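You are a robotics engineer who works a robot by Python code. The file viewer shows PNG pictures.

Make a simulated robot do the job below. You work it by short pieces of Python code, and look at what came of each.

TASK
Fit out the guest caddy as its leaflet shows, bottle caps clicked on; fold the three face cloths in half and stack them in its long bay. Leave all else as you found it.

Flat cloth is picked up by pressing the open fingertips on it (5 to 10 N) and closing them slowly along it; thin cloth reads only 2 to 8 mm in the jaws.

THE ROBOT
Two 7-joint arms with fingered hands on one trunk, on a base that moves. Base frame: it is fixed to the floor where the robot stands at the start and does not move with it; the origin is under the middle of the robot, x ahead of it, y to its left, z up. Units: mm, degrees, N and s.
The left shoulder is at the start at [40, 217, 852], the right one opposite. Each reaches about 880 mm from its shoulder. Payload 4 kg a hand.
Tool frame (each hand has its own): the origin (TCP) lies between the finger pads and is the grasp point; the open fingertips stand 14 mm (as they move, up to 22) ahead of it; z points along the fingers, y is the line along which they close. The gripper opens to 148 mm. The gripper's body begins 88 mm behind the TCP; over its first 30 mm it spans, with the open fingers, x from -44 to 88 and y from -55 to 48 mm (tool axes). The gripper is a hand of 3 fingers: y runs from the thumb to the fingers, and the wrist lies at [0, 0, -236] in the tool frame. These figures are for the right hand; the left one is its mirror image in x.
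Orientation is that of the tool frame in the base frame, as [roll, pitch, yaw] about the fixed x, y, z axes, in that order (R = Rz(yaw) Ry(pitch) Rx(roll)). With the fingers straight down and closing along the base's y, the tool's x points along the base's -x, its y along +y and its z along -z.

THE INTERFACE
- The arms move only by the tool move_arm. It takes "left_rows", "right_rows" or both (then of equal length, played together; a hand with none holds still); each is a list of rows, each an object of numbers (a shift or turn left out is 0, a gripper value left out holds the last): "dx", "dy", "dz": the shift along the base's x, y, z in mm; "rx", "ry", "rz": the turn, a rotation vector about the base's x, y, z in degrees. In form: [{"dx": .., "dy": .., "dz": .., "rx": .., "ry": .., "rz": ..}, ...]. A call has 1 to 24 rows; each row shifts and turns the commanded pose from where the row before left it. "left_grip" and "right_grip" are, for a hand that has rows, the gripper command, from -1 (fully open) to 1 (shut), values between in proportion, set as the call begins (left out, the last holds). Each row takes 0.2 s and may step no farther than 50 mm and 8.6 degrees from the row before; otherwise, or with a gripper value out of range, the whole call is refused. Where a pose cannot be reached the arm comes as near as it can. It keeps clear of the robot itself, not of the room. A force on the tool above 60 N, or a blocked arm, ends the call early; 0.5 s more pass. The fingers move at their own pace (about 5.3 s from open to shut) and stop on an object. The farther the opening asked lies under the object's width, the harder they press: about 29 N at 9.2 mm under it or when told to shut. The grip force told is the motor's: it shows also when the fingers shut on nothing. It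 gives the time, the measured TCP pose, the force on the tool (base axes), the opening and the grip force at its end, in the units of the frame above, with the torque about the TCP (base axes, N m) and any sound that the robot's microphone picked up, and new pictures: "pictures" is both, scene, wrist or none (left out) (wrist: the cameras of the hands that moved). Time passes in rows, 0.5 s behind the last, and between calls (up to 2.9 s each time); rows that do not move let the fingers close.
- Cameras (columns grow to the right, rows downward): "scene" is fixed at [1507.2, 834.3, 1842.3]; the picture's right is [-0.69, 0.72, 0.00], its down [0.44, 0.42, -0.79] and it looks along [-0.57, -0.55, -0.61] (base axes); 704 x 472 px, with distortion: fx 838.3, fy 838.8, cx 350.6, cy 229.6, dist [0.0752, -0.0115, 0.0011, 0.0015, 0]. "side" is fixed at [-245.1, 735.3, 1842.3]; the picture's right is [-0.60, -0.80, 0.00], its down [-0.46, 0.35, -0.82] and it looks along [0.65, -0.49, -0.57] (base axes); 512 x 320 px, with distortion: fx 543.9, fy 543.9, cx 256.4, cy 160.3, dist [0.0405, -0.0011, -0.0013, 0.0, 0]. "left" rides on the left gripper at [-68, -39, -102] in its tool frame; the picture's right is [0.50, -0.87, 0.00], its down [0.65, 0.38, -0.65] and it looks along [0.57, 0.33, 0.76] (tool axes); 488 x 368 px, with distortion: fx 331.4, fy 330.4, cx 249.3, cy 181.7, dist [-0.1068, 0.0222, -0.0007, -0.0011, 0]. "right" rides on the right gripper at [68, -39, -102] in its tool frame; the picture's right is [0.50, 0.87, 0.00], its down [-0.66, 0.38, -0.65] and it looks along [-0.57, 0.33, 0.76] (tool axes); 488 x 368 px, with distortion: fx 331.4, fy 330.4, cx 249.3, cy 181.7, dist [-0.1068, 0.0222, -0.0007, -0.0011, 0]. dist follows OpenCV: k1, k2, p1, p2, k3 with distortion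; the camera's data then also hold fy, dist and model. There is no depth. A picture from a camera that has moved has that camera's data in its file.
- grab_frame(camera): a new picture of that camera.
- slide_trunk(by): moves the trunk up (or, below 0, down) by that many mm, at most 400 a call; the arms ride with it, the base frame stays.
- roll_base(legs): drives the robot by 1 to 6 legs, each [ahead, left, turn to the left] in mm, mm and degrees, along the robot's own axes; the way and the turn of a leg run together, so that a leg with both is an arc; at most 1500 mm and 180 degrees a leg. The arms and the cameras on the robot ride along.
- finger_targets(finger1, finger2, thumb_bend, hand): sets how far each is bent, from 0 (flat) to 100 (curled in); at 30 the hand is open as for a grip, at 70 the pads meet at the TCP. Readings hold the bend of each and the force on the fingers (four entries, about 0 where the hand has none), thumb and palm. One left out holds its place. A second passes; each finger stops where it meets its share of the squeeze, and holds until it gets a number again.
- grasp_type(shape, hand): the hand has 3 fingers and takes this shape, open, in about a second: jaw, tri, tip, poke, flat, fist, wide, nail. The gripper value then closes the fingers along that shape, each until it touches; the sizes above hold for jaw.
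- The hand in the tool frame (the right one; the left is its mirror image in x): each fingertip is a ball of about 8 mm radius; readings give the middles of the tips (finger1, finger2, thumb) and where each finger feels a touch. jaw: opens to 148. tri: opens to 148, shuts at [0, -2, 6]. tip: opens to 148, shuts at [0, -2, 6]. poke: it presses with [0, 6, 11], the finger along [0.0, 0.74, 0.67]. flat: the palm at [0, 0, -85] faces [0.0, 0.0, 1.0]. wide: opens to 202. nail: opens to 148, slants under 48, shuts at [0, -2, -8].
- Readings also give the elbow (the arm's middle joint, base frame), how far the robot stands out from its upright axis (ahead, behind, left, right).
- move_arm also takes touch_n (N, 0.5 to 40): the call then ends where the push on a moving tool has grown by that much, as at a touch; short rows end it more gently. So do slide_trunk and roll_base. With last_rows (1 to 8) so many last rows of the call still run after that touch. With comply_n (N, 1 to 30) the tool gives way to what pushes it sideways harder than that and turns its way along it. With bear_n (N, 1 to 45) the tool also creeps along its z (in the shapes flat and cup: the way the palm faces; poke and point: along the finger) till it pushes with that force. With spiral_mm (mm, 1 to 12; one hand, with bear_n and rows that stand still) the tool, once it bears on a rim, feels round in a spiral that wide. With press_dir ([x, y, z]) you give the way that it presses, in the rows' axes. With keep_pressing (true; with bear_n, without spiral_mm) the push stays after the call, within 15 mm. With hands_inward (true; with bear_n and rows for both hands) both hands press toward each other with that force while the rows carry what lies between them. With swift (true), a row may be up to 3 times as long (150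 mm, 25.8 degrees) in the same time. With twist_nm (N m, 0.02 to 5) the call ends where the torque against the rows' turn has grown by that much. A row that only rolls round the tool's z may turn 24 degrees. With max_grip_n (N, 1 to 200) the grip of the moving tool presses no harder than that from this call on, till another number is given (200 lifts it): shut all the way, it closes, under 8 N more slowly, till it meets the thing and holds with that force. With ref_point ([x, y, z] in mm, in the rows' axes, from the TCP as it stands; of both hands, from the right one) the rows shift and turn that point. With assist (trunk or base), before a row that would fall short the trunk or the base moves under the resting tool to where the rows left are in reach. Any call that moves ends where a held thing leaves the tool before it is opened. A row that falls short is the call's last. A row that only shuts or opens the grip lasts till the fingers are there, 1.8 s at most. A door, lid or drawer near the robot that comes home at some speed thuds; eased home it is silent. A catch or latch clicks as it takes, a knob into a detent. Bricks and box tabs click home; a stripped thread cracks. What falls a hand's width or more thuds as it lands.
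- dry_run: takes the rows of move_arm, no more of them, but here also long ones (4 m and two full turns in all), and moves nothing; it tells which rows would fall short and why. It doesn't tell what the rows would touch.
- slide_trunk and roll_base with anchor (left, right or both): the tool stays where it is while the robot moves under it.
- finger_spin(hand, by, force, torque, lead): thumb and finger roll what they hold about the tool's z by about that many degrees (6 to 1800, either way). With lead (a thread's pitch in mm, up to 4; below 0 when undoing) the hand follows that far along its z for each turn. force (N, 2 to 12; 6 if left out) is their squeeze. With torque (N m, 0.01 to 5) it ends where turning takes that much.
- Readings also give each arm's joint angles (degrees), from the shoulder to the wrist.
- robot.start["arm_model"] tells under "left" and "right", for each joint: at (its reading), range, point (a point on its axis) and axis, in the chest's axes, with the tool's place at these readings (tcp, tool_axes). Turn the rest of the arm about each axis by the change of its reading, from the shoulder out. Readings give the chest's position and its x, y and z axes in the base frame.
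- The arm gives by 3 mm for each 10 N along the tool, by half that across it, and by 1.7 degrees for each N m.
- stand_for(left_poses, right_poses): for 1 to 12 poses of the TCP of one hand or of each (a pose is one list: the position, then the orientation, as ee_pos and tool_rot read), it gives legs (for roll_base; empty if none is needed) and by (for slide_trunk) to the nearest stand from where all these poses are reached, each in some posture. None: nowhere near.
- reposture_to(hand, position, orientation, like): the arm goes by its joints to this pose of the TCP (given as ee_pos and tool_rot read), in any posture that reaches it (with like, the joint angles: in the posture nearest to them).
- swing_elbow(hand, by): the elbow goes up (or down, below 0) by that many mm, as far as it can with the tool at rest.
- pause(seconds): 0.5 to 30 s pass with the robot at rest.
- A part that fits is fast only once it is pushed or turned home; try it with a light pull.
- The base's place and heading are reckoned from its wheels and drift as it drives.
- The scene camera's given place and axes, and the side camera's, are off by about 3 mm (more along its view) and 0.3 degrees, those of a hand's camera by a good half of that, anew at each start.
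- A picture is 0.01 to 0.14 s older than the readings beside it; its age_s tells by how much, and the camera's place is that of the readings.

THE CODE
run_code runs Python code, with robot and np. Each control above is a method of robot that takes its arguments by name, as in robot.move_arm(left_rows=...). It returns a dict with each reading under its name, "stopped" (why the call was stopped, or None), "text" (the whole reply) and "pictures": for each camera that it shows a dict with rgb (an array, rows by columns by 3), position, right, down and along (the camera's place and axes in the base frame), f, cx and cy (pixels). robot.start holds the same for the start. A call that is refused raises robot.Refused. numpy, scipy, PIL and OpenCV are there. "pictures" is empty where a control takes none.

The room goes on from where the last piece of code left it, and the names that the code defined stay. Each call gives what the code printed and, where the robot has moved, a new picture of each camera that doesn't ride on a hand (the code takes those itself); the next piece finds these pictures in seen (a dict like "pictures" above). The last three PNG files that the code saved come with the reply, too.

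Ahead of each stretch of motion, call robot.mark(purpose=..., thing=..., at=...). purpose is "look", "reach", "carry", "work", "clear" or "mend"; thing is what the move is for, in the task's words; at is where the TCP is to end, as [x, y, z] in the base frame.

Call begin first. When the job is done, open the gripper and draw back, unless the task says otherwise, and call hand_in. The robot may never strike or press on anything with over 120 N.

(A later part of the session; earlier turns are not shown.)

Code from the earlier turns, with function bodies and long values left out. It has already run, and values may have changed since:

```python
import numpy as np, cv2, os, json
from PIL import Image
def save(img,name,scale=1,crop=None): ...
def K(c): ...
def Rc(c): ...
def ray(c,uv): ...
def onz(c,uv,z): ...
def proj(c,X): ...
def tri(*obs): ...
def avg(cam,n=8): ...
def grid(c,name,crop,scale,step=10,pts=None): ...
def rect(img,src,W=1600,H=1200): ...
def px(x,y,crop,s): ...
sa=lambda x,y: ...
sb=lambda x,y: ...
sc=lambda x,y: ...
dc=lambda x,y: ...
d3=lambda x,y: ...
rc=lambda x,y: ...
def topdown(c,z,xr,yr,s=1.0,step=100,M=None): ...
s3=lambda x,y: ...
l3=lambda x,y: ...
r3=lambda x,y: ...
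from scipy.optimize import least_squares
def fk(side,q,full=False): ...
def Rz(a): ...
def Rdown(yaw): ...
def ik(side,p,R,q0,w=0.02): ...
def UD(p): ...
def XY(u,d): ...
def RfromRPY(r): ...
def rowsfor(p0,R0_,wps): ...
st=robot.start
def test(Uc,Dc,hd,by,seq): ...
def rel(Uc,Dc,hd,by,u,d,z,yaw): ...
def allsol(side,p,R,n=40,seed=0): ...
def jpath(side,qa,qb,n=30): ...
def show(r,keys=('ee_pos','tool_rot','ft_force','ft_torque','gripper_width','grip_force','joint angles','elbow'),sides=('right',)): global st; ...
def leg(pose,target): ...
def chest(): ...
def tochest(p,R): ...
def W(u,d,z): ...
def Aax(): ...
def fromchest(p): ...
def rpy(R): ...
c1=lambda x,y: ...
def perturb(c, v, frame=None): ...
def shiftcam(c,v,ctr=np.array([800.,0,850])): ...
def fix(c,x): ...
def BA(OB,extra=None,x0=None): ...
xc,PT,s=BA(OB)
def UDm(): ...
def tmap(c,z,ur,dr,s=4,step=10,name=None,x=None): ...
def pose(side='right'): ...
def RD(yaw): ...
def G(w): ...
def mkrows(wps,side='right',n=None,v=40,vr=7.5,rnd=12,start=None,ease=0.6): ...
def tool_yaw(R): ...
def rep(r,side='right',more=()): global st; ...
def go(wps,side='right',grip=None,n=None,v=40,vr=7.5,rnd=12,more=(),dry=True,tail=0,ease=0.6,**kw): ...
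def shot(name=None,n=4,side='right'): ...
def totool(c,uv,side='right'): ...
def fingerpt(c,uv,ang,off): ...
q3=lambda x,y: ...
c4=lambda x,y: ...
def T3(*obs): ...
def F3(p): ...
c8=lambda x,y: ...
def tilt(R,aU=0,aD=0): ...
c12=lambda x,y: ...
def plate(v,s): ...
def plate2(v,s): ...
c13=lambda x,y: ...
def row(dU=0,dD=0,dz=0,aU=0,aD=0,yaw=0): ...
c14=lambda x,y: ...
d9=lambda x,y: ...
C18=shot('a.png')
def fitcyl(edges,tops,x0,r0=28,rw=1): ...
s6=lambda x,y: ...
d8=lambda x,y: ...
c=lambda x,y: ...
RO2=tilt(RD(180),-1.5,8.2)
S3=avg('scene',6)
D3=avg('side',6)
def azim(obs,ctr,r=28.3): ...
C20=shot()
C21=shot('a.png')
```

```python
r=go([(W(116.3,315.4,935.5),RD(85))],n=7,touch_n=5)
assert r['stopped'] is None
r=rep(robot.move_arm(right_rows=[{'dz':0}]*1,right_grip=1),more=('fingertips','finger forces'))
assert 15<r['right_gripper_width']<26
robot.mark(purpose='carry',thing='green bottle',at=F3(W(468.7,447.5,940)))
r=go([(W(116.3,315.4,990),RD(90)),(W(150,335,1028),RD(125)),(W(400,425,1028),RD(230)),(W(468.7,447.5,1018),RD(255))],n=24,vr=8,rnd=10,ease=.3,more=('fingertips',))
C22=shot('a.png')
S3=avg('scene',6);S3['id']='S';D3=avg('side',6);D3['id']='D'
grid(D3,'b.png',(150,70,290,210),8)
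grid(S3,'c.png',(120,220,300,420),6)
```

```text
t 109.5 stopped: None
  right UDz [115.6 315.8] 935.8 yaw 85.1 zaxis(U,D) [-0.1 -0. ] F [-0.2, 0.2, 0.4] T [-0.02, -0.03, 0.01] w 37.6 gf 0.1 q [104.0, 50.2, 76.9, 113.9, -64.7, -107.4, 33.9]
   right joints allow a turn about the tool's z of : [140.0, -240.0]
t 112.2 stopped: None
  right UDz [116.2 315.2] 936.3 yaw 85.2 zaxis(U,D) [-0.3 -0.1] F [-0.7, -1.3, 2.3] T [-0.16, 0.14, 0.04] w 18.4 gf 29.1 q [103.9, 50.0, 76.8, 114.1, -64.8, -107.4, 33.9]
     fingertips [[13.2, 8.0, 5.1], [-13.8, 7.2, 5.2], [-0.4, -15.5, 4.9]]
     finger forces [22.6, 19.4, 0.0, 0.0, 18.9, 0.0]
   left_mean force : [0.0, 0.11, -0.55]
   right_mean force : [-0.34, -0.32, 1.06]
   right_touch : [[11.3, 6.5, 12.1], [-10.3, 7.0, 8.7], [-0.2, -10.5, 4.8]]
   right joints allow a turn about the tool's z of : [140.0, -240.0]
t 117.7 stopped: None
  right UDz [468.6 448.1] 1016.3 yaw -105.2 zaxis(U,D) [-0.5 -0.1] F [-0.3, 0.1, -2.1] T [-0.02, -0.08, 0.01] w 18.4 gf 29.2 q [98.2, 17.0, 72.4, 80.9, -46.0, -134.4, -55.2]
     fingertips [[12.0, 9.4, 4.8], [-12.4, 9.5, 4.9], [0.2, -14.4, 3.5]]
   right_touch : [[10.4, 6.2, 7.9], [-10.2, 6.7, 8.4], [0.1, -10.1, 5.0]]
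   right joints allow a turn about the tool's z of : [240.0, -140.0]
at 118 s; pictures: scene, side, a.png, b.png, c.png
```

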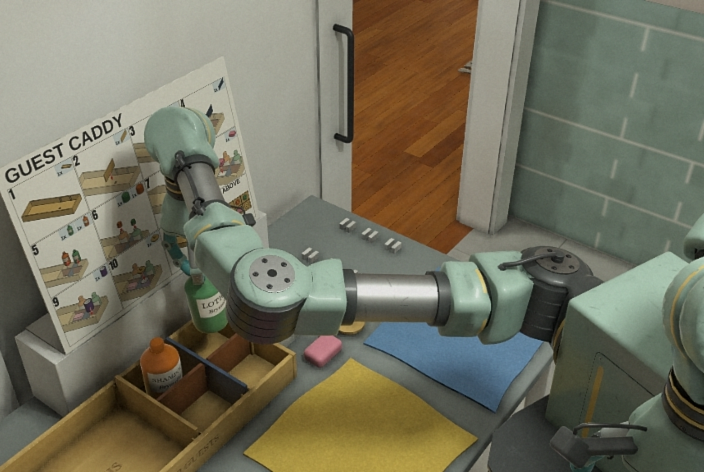

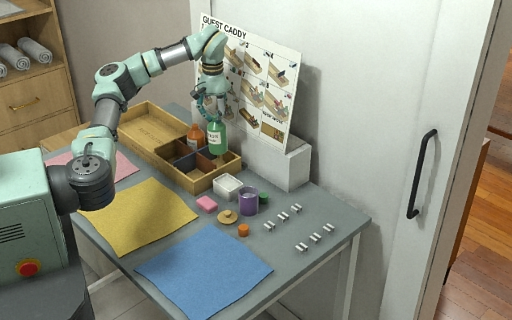

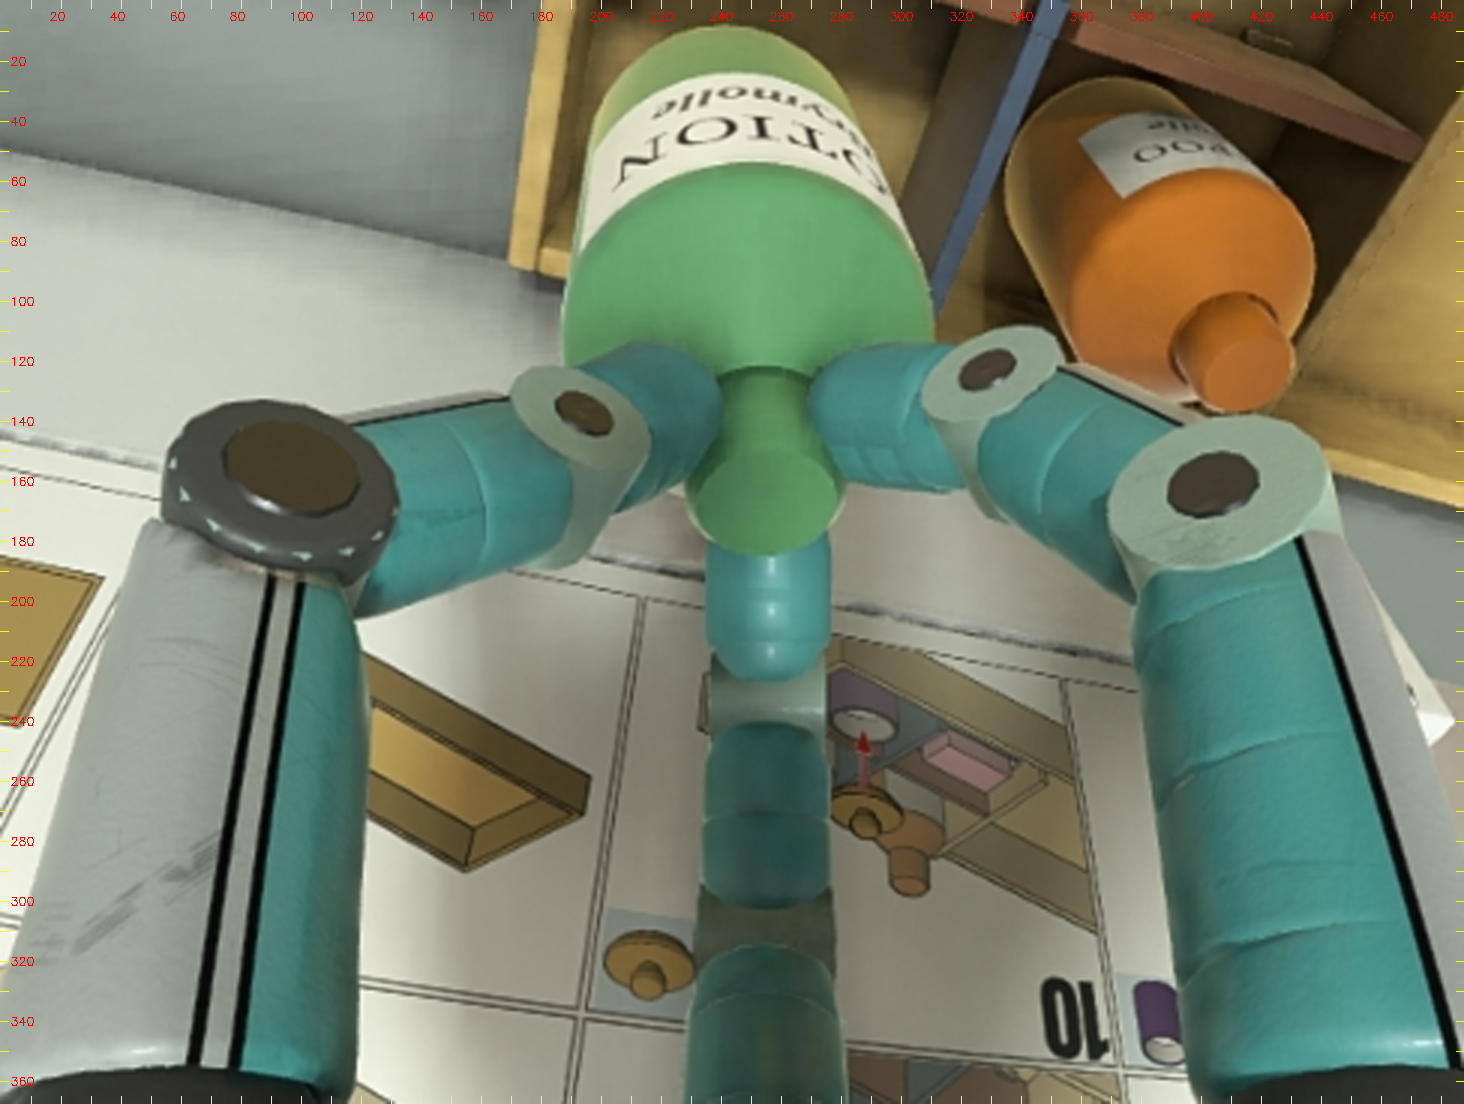

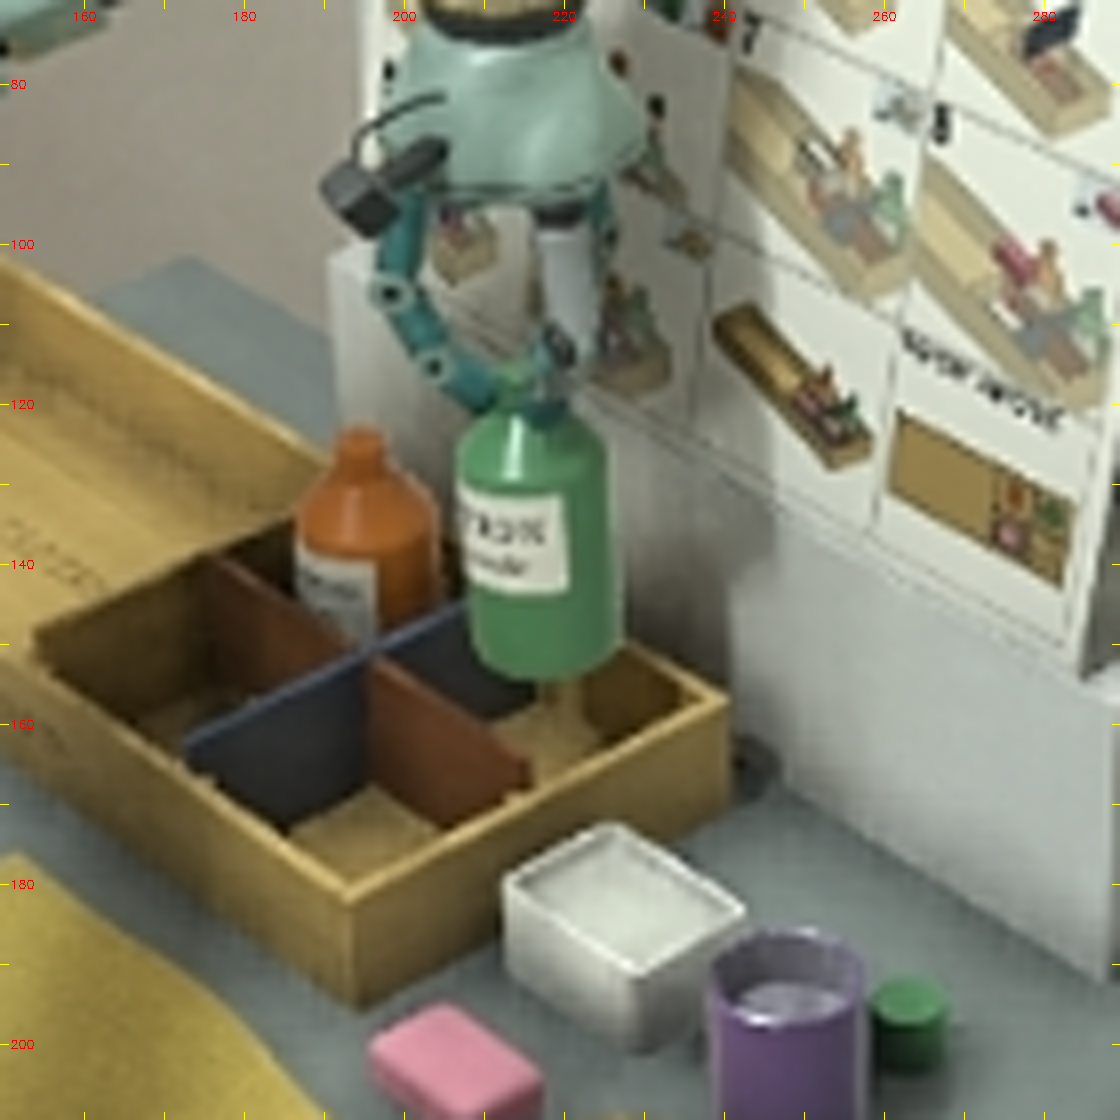

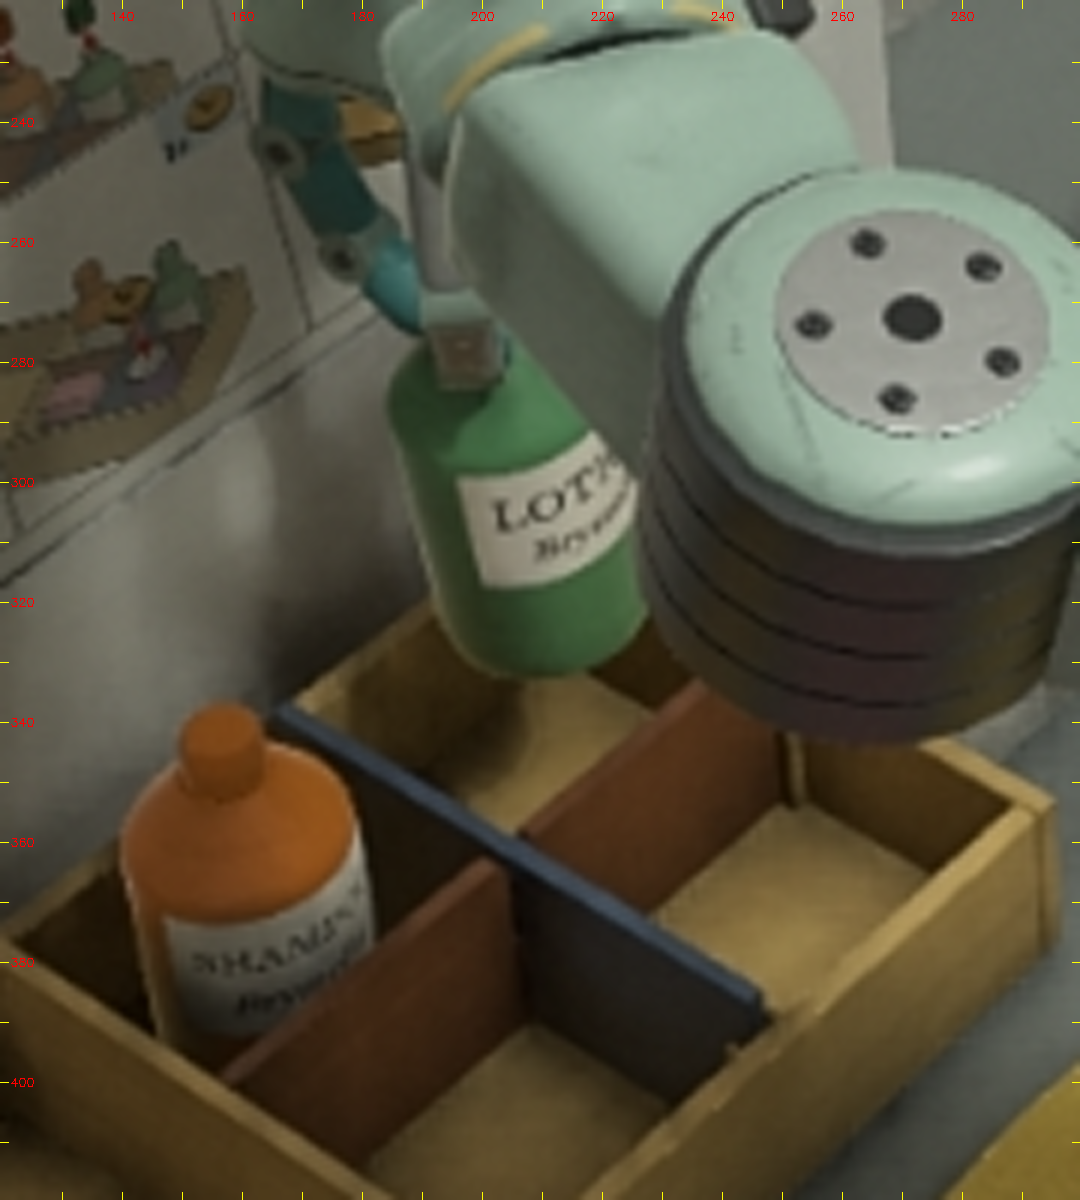

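```python
s6=lambda x,y:(S3,px(x,y,(120,220),6)); d8=lambda x,y:(D3,px(x,y,(150,70),8)); c=lambda x,y:(C22,px(x,y,(0,0),3))
x,e=fitcyl([s6(389,420),s6(437,600),d8(457,480),d8(471,630),d8(610,470),d8(622,620),c(567,290),c(592,130),c(925,270),c(860,125)],[c(763,502),d8(520,372)],[469,448,1018,0,0]); print(x,e)
tmap(C22,942.5,(540,600),(420,480),10,5,'b.png');
```

```text
[ 469.7  448.  1018.3   -4.8   -1.2   28.5] [-0.6 -0.5 -0.2  0.3  0.9  0.8 -0.4 -0.6  0.5  0.4  1.2  0.3  0.2 -0.9
 -0.5 -0.8  0.5]
at 118 s; pictures: b.png
```

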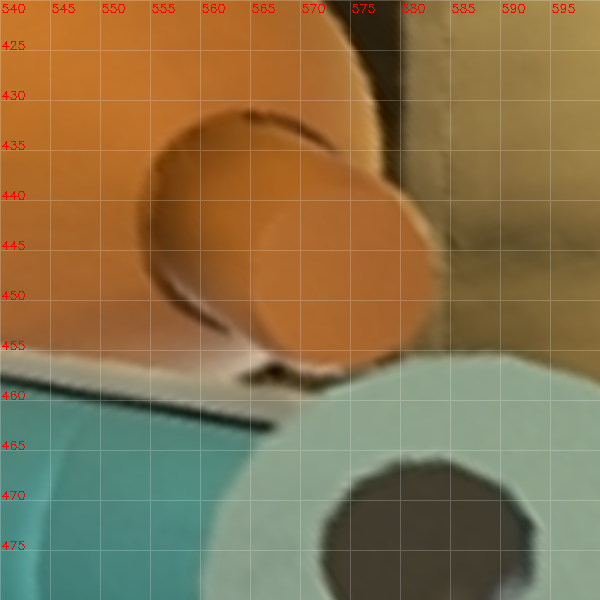

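```python
RG=tilt(RD(255),4.3,1.1)
r=go([(W(468,447.8,1000),RG),(W(468,447.8,951),RG)],n=8,rnd=5)
r=rep(robot.move_arm(right_rows=[row(dz=-3)]*3+[row(dz=-2)]*4,touch_n=5),more=('fingertips',))
assert r['stopped'] and st['right_ee_pos'][2]<945
robot.mark(purpose='clear',thing='green bottle',at=F3(W(468,447,990)))
rep(robot.move_arm(right_rows=[{'dz':0}],right_grip=G(44)))
C23=shot('a.png')
S3=avg('scene',6);S3['id']='S';D3=avg('side',6);D3['id']='D'
grid(D3,'b.png',(150,70,290,210),8)
grid(S3,'c.png',(120,220,300,420),6)
```

```text
t 120.7 stopped: None
  right UDz [467.8 447.4] 952.4 yaw -105.1 zaxis(U,D) [4.4 1.1] F [0.0, 0.0, -2.1] T [0.0, 0.0, 0.01] w 18.4 gf 29.1 q [90.5, 17.0, 77.0, 88.2, -37.4, -131.9, -61.2]
   right_touch : [[10.9, 6.1, 7.8], [-10.0, 6.8, 7.8], [-0.3, -9.7, 5.6]]
   right joints allow a turn about the tool's z of : [250.0, -140.0]
t 122.6 stopped: stopped in row 7 (right hand): the force on the tool changed by as much as was asked; the commanded pose now lies on the row's line, as far along as the tool got
  right UDz [467.7 447.7] 942.2 yaw -105.1 zaxis(U,D) [4.4 1.1] F [-0.5, 0.3, 0.3] T [0.0, -0.05, 0.02] w 18.4 gf 29.5 q [89.3, 16.9, 77.8, 88.4, -36.8, -131.1, -61.7]
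     fingertips [[12.0, 9.4, 4.8], [-13.6, 9.5, 5.0], [0.9, -14.9, 3.6]]
   right_touch : [[10.1, 5.9, 7.4], [-10.0, 6.9, 8.5], [-0.7, -10.0, 4.7]]
   right joints allow a turn about the tool's z of : [250.0, -140.0]
   stopped in row 7 (right hand) : the force on the tool changed by as much as was asked; the commanded pose now lies on the row's line, as far along as the tool got
t 123.7 stopped: None
  right UDz [467.7 447.7] 942.4 yaw -105.1 zaxis(U,D) [4.4 1.1] F [-0.1, -0.2, 0.2] T [0.03, -0.02, 0.02] w 43.2 gf 0.2 q [89.3, 16.9, 77.8, 88.4, -36.8, -131.1, -61.7]
   left_mean force : [-0.08, 0.02, -0.54]
   right_mean force : [-0.18, -0.11, 0.12]
   right joints allow a turn about the tool's z of : [250.0, -140.0]
at 124 s; pictures: scene, side, a.png, b.png, c.png
```

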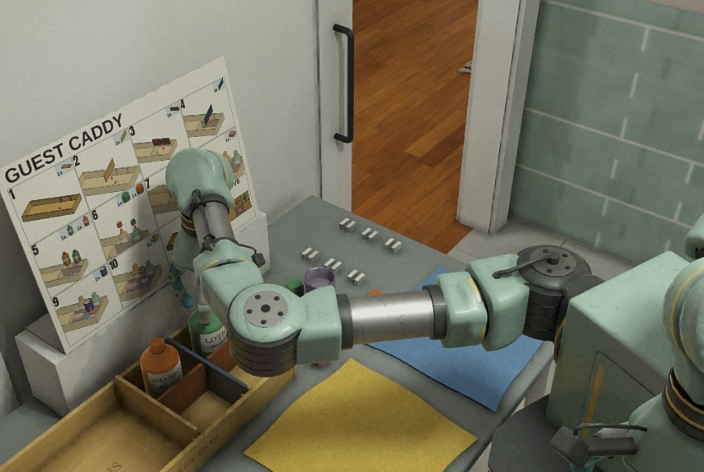

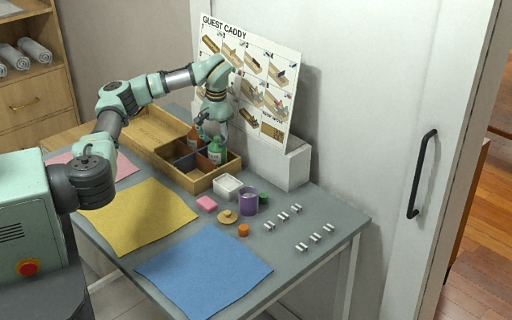

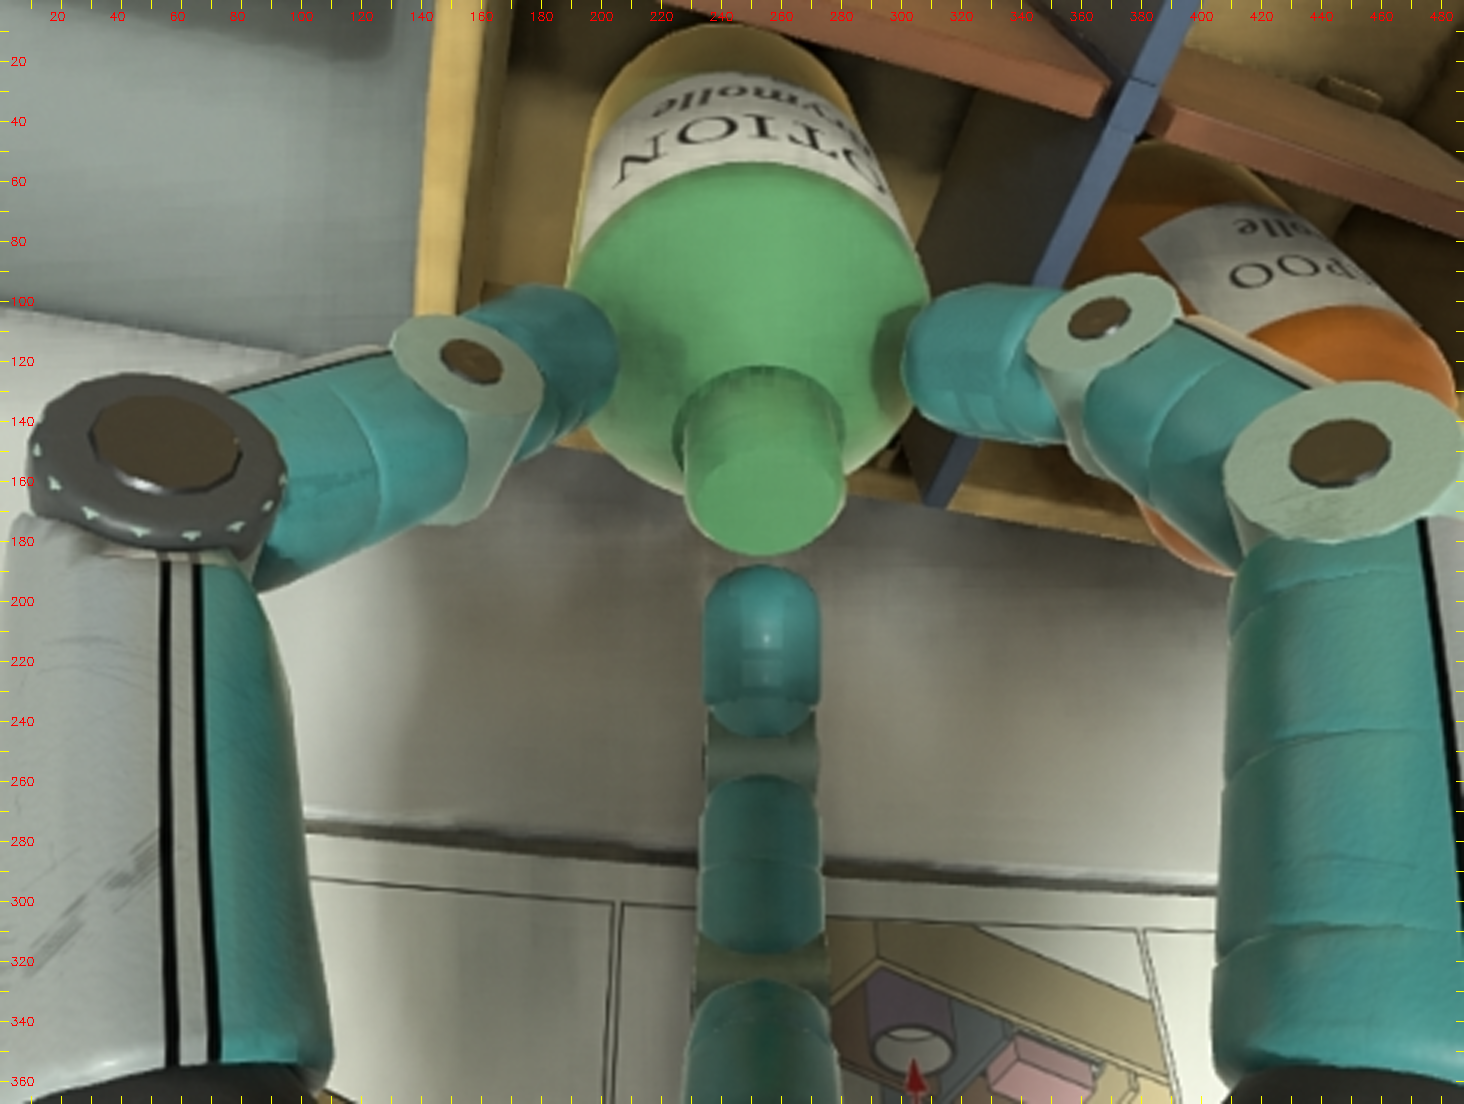

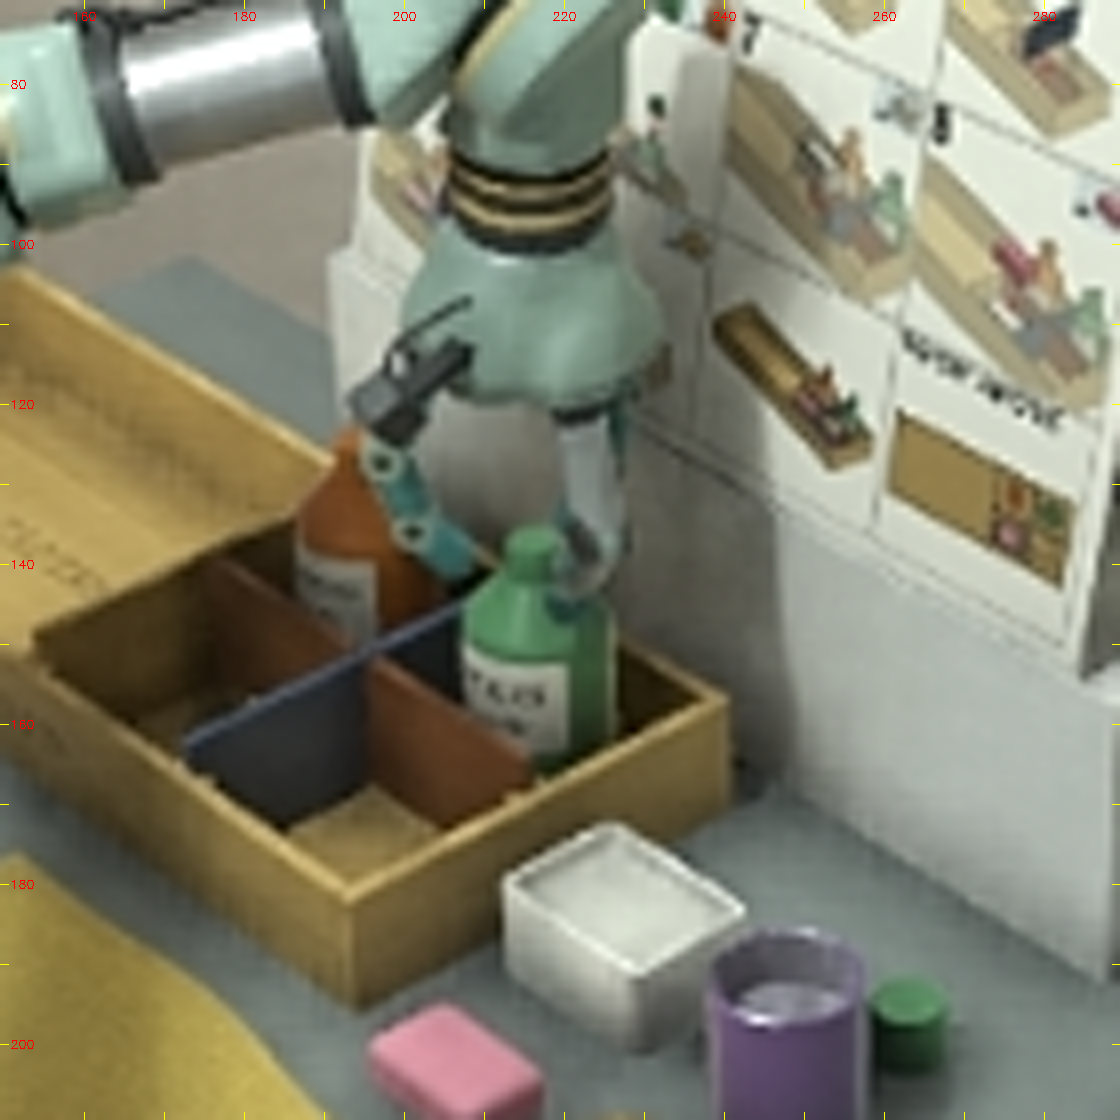

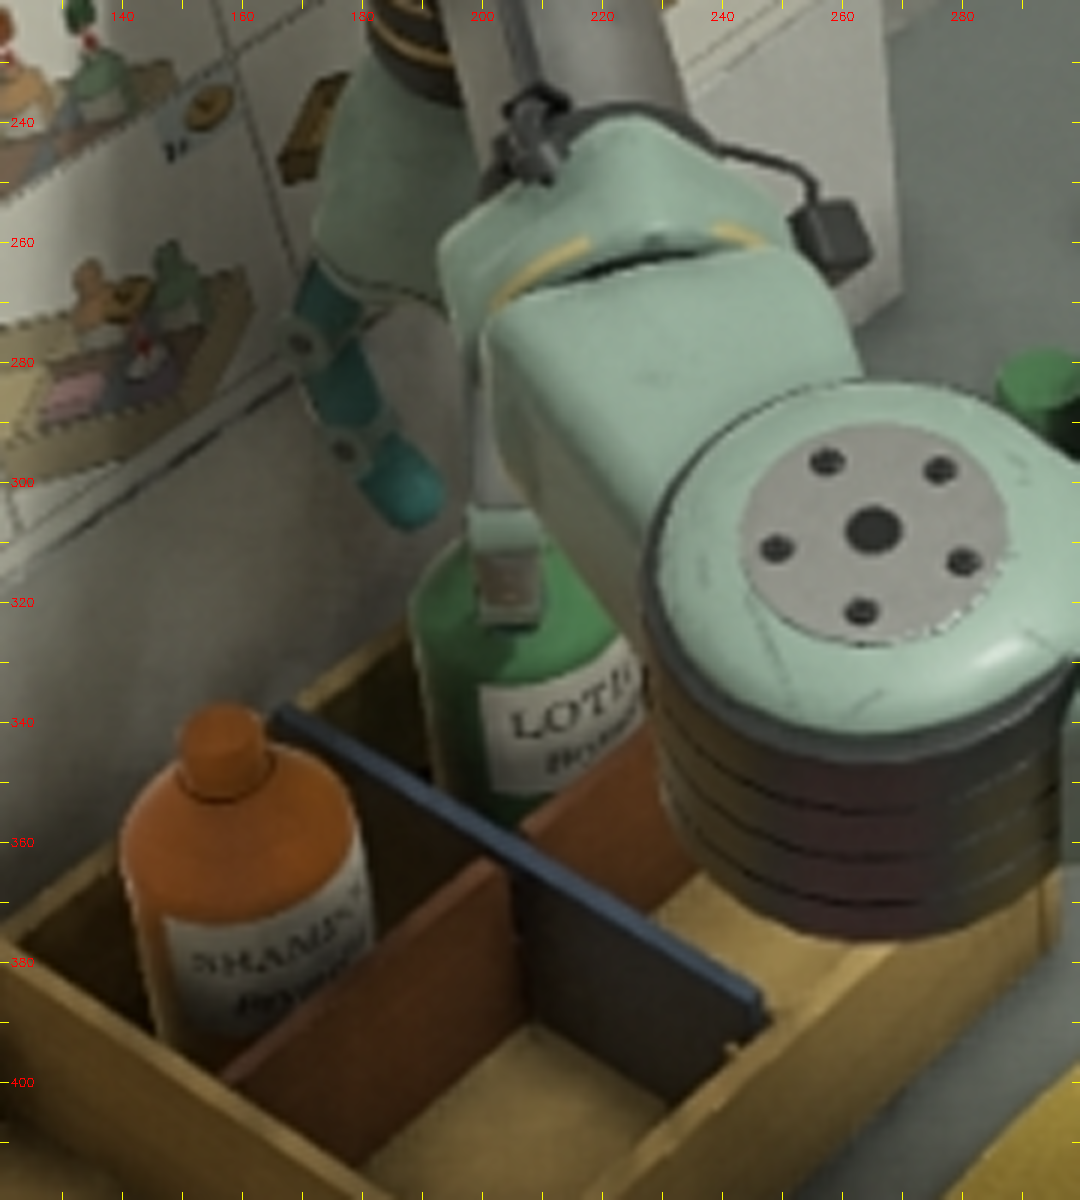

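```python
robot.mark(purpose='reach',thing='green cap',at=F3(W(258,445,841)))
r=go([(W(465,447,978),RG),(W(420,445,985),RD(250)),(W(275,444,975),RD(240)),(W(258,444.8,930),RD(240)),(W(258,444.8,875),RD(240))],n=18,rnd=12,more=('elbow',))
C24=shot('a.png')
a=tmap(C24,843.5,(228,288),(415,475),10,5)
b=tmap(C23,944.5,(440,500),(418,478),10,5)
Image.fromarray(np.hstack([a,b])).save('b.png')
S4=avg('scene',8);S4['id']='S';D4=avg('side',8);D4['id']='D'
```

```text
t 127.8 stopped: None
  right UDz [257.7 444.7] 874.7 yaw -119.8 zaxis(U,D) [-0.   0.1] F [-0.2, -0.1, 0.8] T [0.02, -0.04, 0.0] w 43.6 gf 0.0 q [77.1, 36.5, 86.1, 94.0, -34.3, -128.0, -73.8]
     elbow [942.0, 171.0, 1059.0]
   right joints allow a turn about the tool's z of : [260.0, -130.0]
at 128 s; pictures: scene, side, a.png, b.png
```

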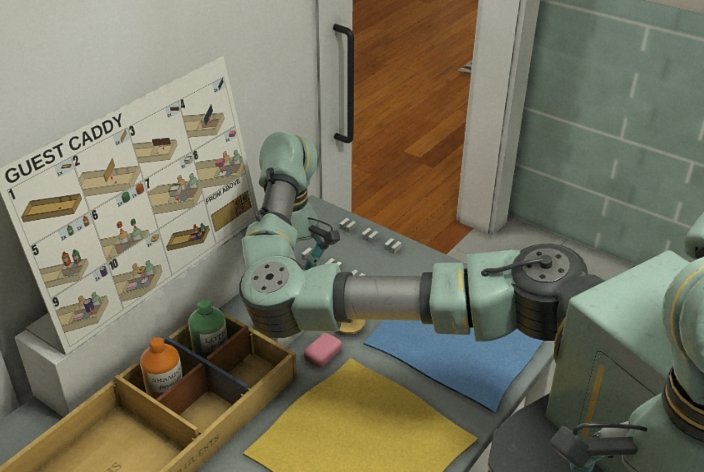

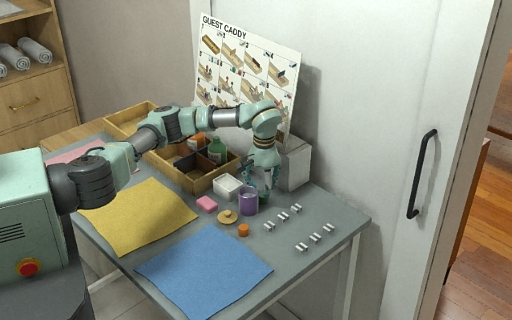

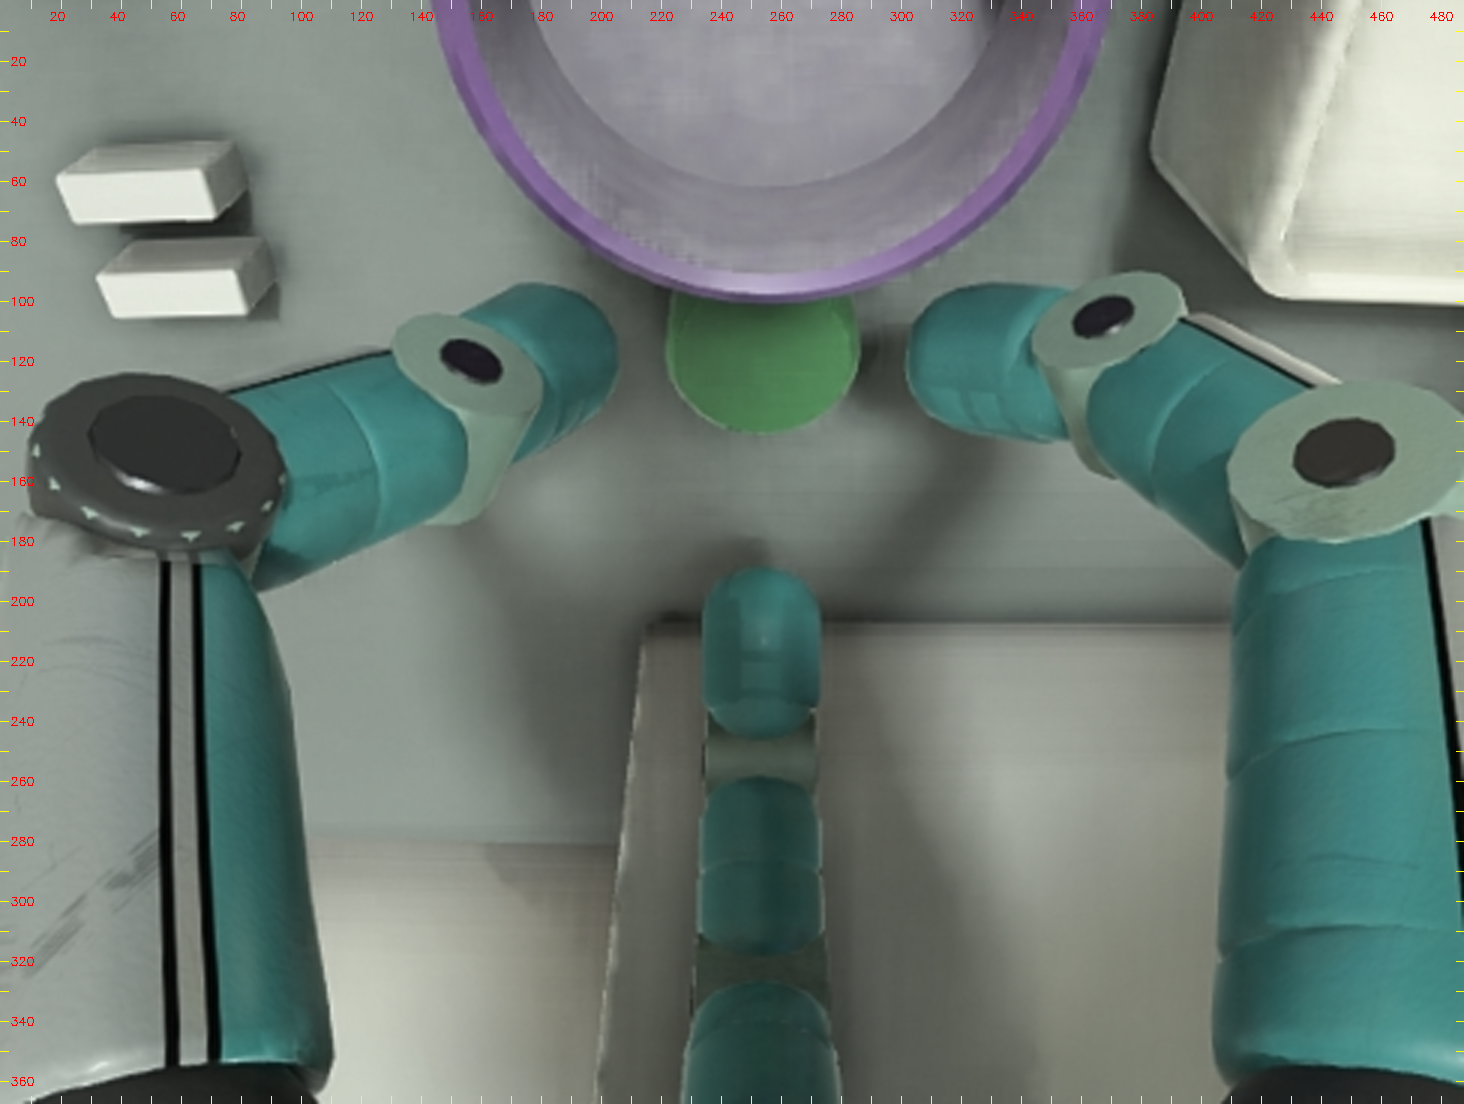

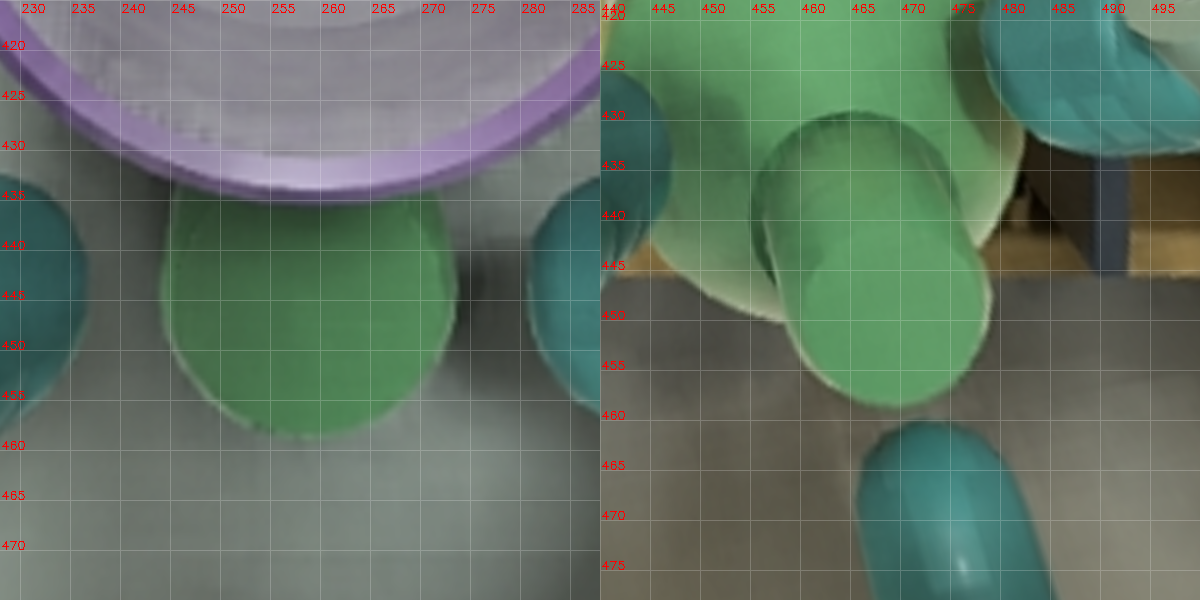

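```python
r=go([(W(258.4,445,840),RD(240))],n=8,touch_n=5,more=('elbow',))
assert r['stopped'] is None
r=rep(robot.move_arm(right_rows=[{'dz':0}]*1,right_grip=1),more=('fingertips','finger forces'))
C25=shot()
assert 20<r['right_gripper_width']<34
robot.mark(purpose='carry',thing='green cap',at=F3(W(469.3,448.4,948)))
r=go([(W(258.4,446,925),RD(240)),(W(300,446,990),RD(240)),(W(445,448,995),RD(240)),(W(469.3,448.4,990),RD(240)),(W(469.3,448.4,974),RD(240))],n=20,rnd=10,more=('fingertips',))
C26=shot('a.png')
S3=avg('scene',6);S3['id']='S';D3=avg('side',8);D3['id']='D'
grid(D3,'b.png',(185,100,245,170),16)
grid(C25,'c.png',(0,0,488,368),3)
```

```text
t 129.9 stopped: None
  right UDz [258.8 444.4] 840.4 yaw -119.8 zaxis(U,D) [-0.   0.1] F [-0.1, -0.1, 0.4] T [0.03, -0.02, 0.01] w 43.6 gf 0.0 q [72.9, 35.5, 90.5, 93.7, -32.5, -124.8, -74.7]
     elbow [941.0, 176.0, 1036.0]
   right joints allow a turn about the tool's z of : [270.0, -130.0]
t 131.4 stopped: None
  right UDz [258.5 444.6] 839.9 yaw -119.8 zaxis(U,D) [0.  0.1] F [0.2, -0.2, 0.4] T [0.03, 0.03, 0.01] w 26.4 gf 29.4 q [72.8, 35.6, 90.6, 93.6, -32.5, -124.8, -74.7]
     fingertips [[16.9, 8.9, 5.3], [-17.8, 9.5, 5.1], [-0.4, -17.0, 3.7]]
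     finger forces [24.2, 25.2, 0.0, 0.0, 24.7, 0.0]
   left_mean force : [-0.32, -0.46, -0.67]
   right_mean force : [-0.28, -0.2, 0.65]
   right_touch : [[12.6, 8.3, 3.9], [-13.1, 8.8, 3.9], [-0.2, -13.2, 3.2]]
   right joints allow a turn about the tool's z of : [270.0, -130.0]
t 135.9 stopped: None
  right UDz [469.1 448.6] 974.4 yaw -119.8 zaxis(U,D) [-0.   0.1] F [-0.3, -0.2, 0.8] T [0.04, -0.05, 0.01] w 26.4 gf 28.8 q [93.3, 16.5, 75.7, 84.0, -44.5, -130.1, -44.4]
     fingertips [[16.3, 9.9, 5.2], [-17.8, 9.5, 5.1], [-0.4, -17.0, 3.7]]
   right_touch : [[13.0, 8.9, 4.1], [-14.5, 9.5, 3.4], [-0.4, -12.1, 3.1]]
   right joints allow a turn about the tool's z of : [220.0, -150.0]
at 136 s; pictures: scene, side, a.png, b.png, c.png
```

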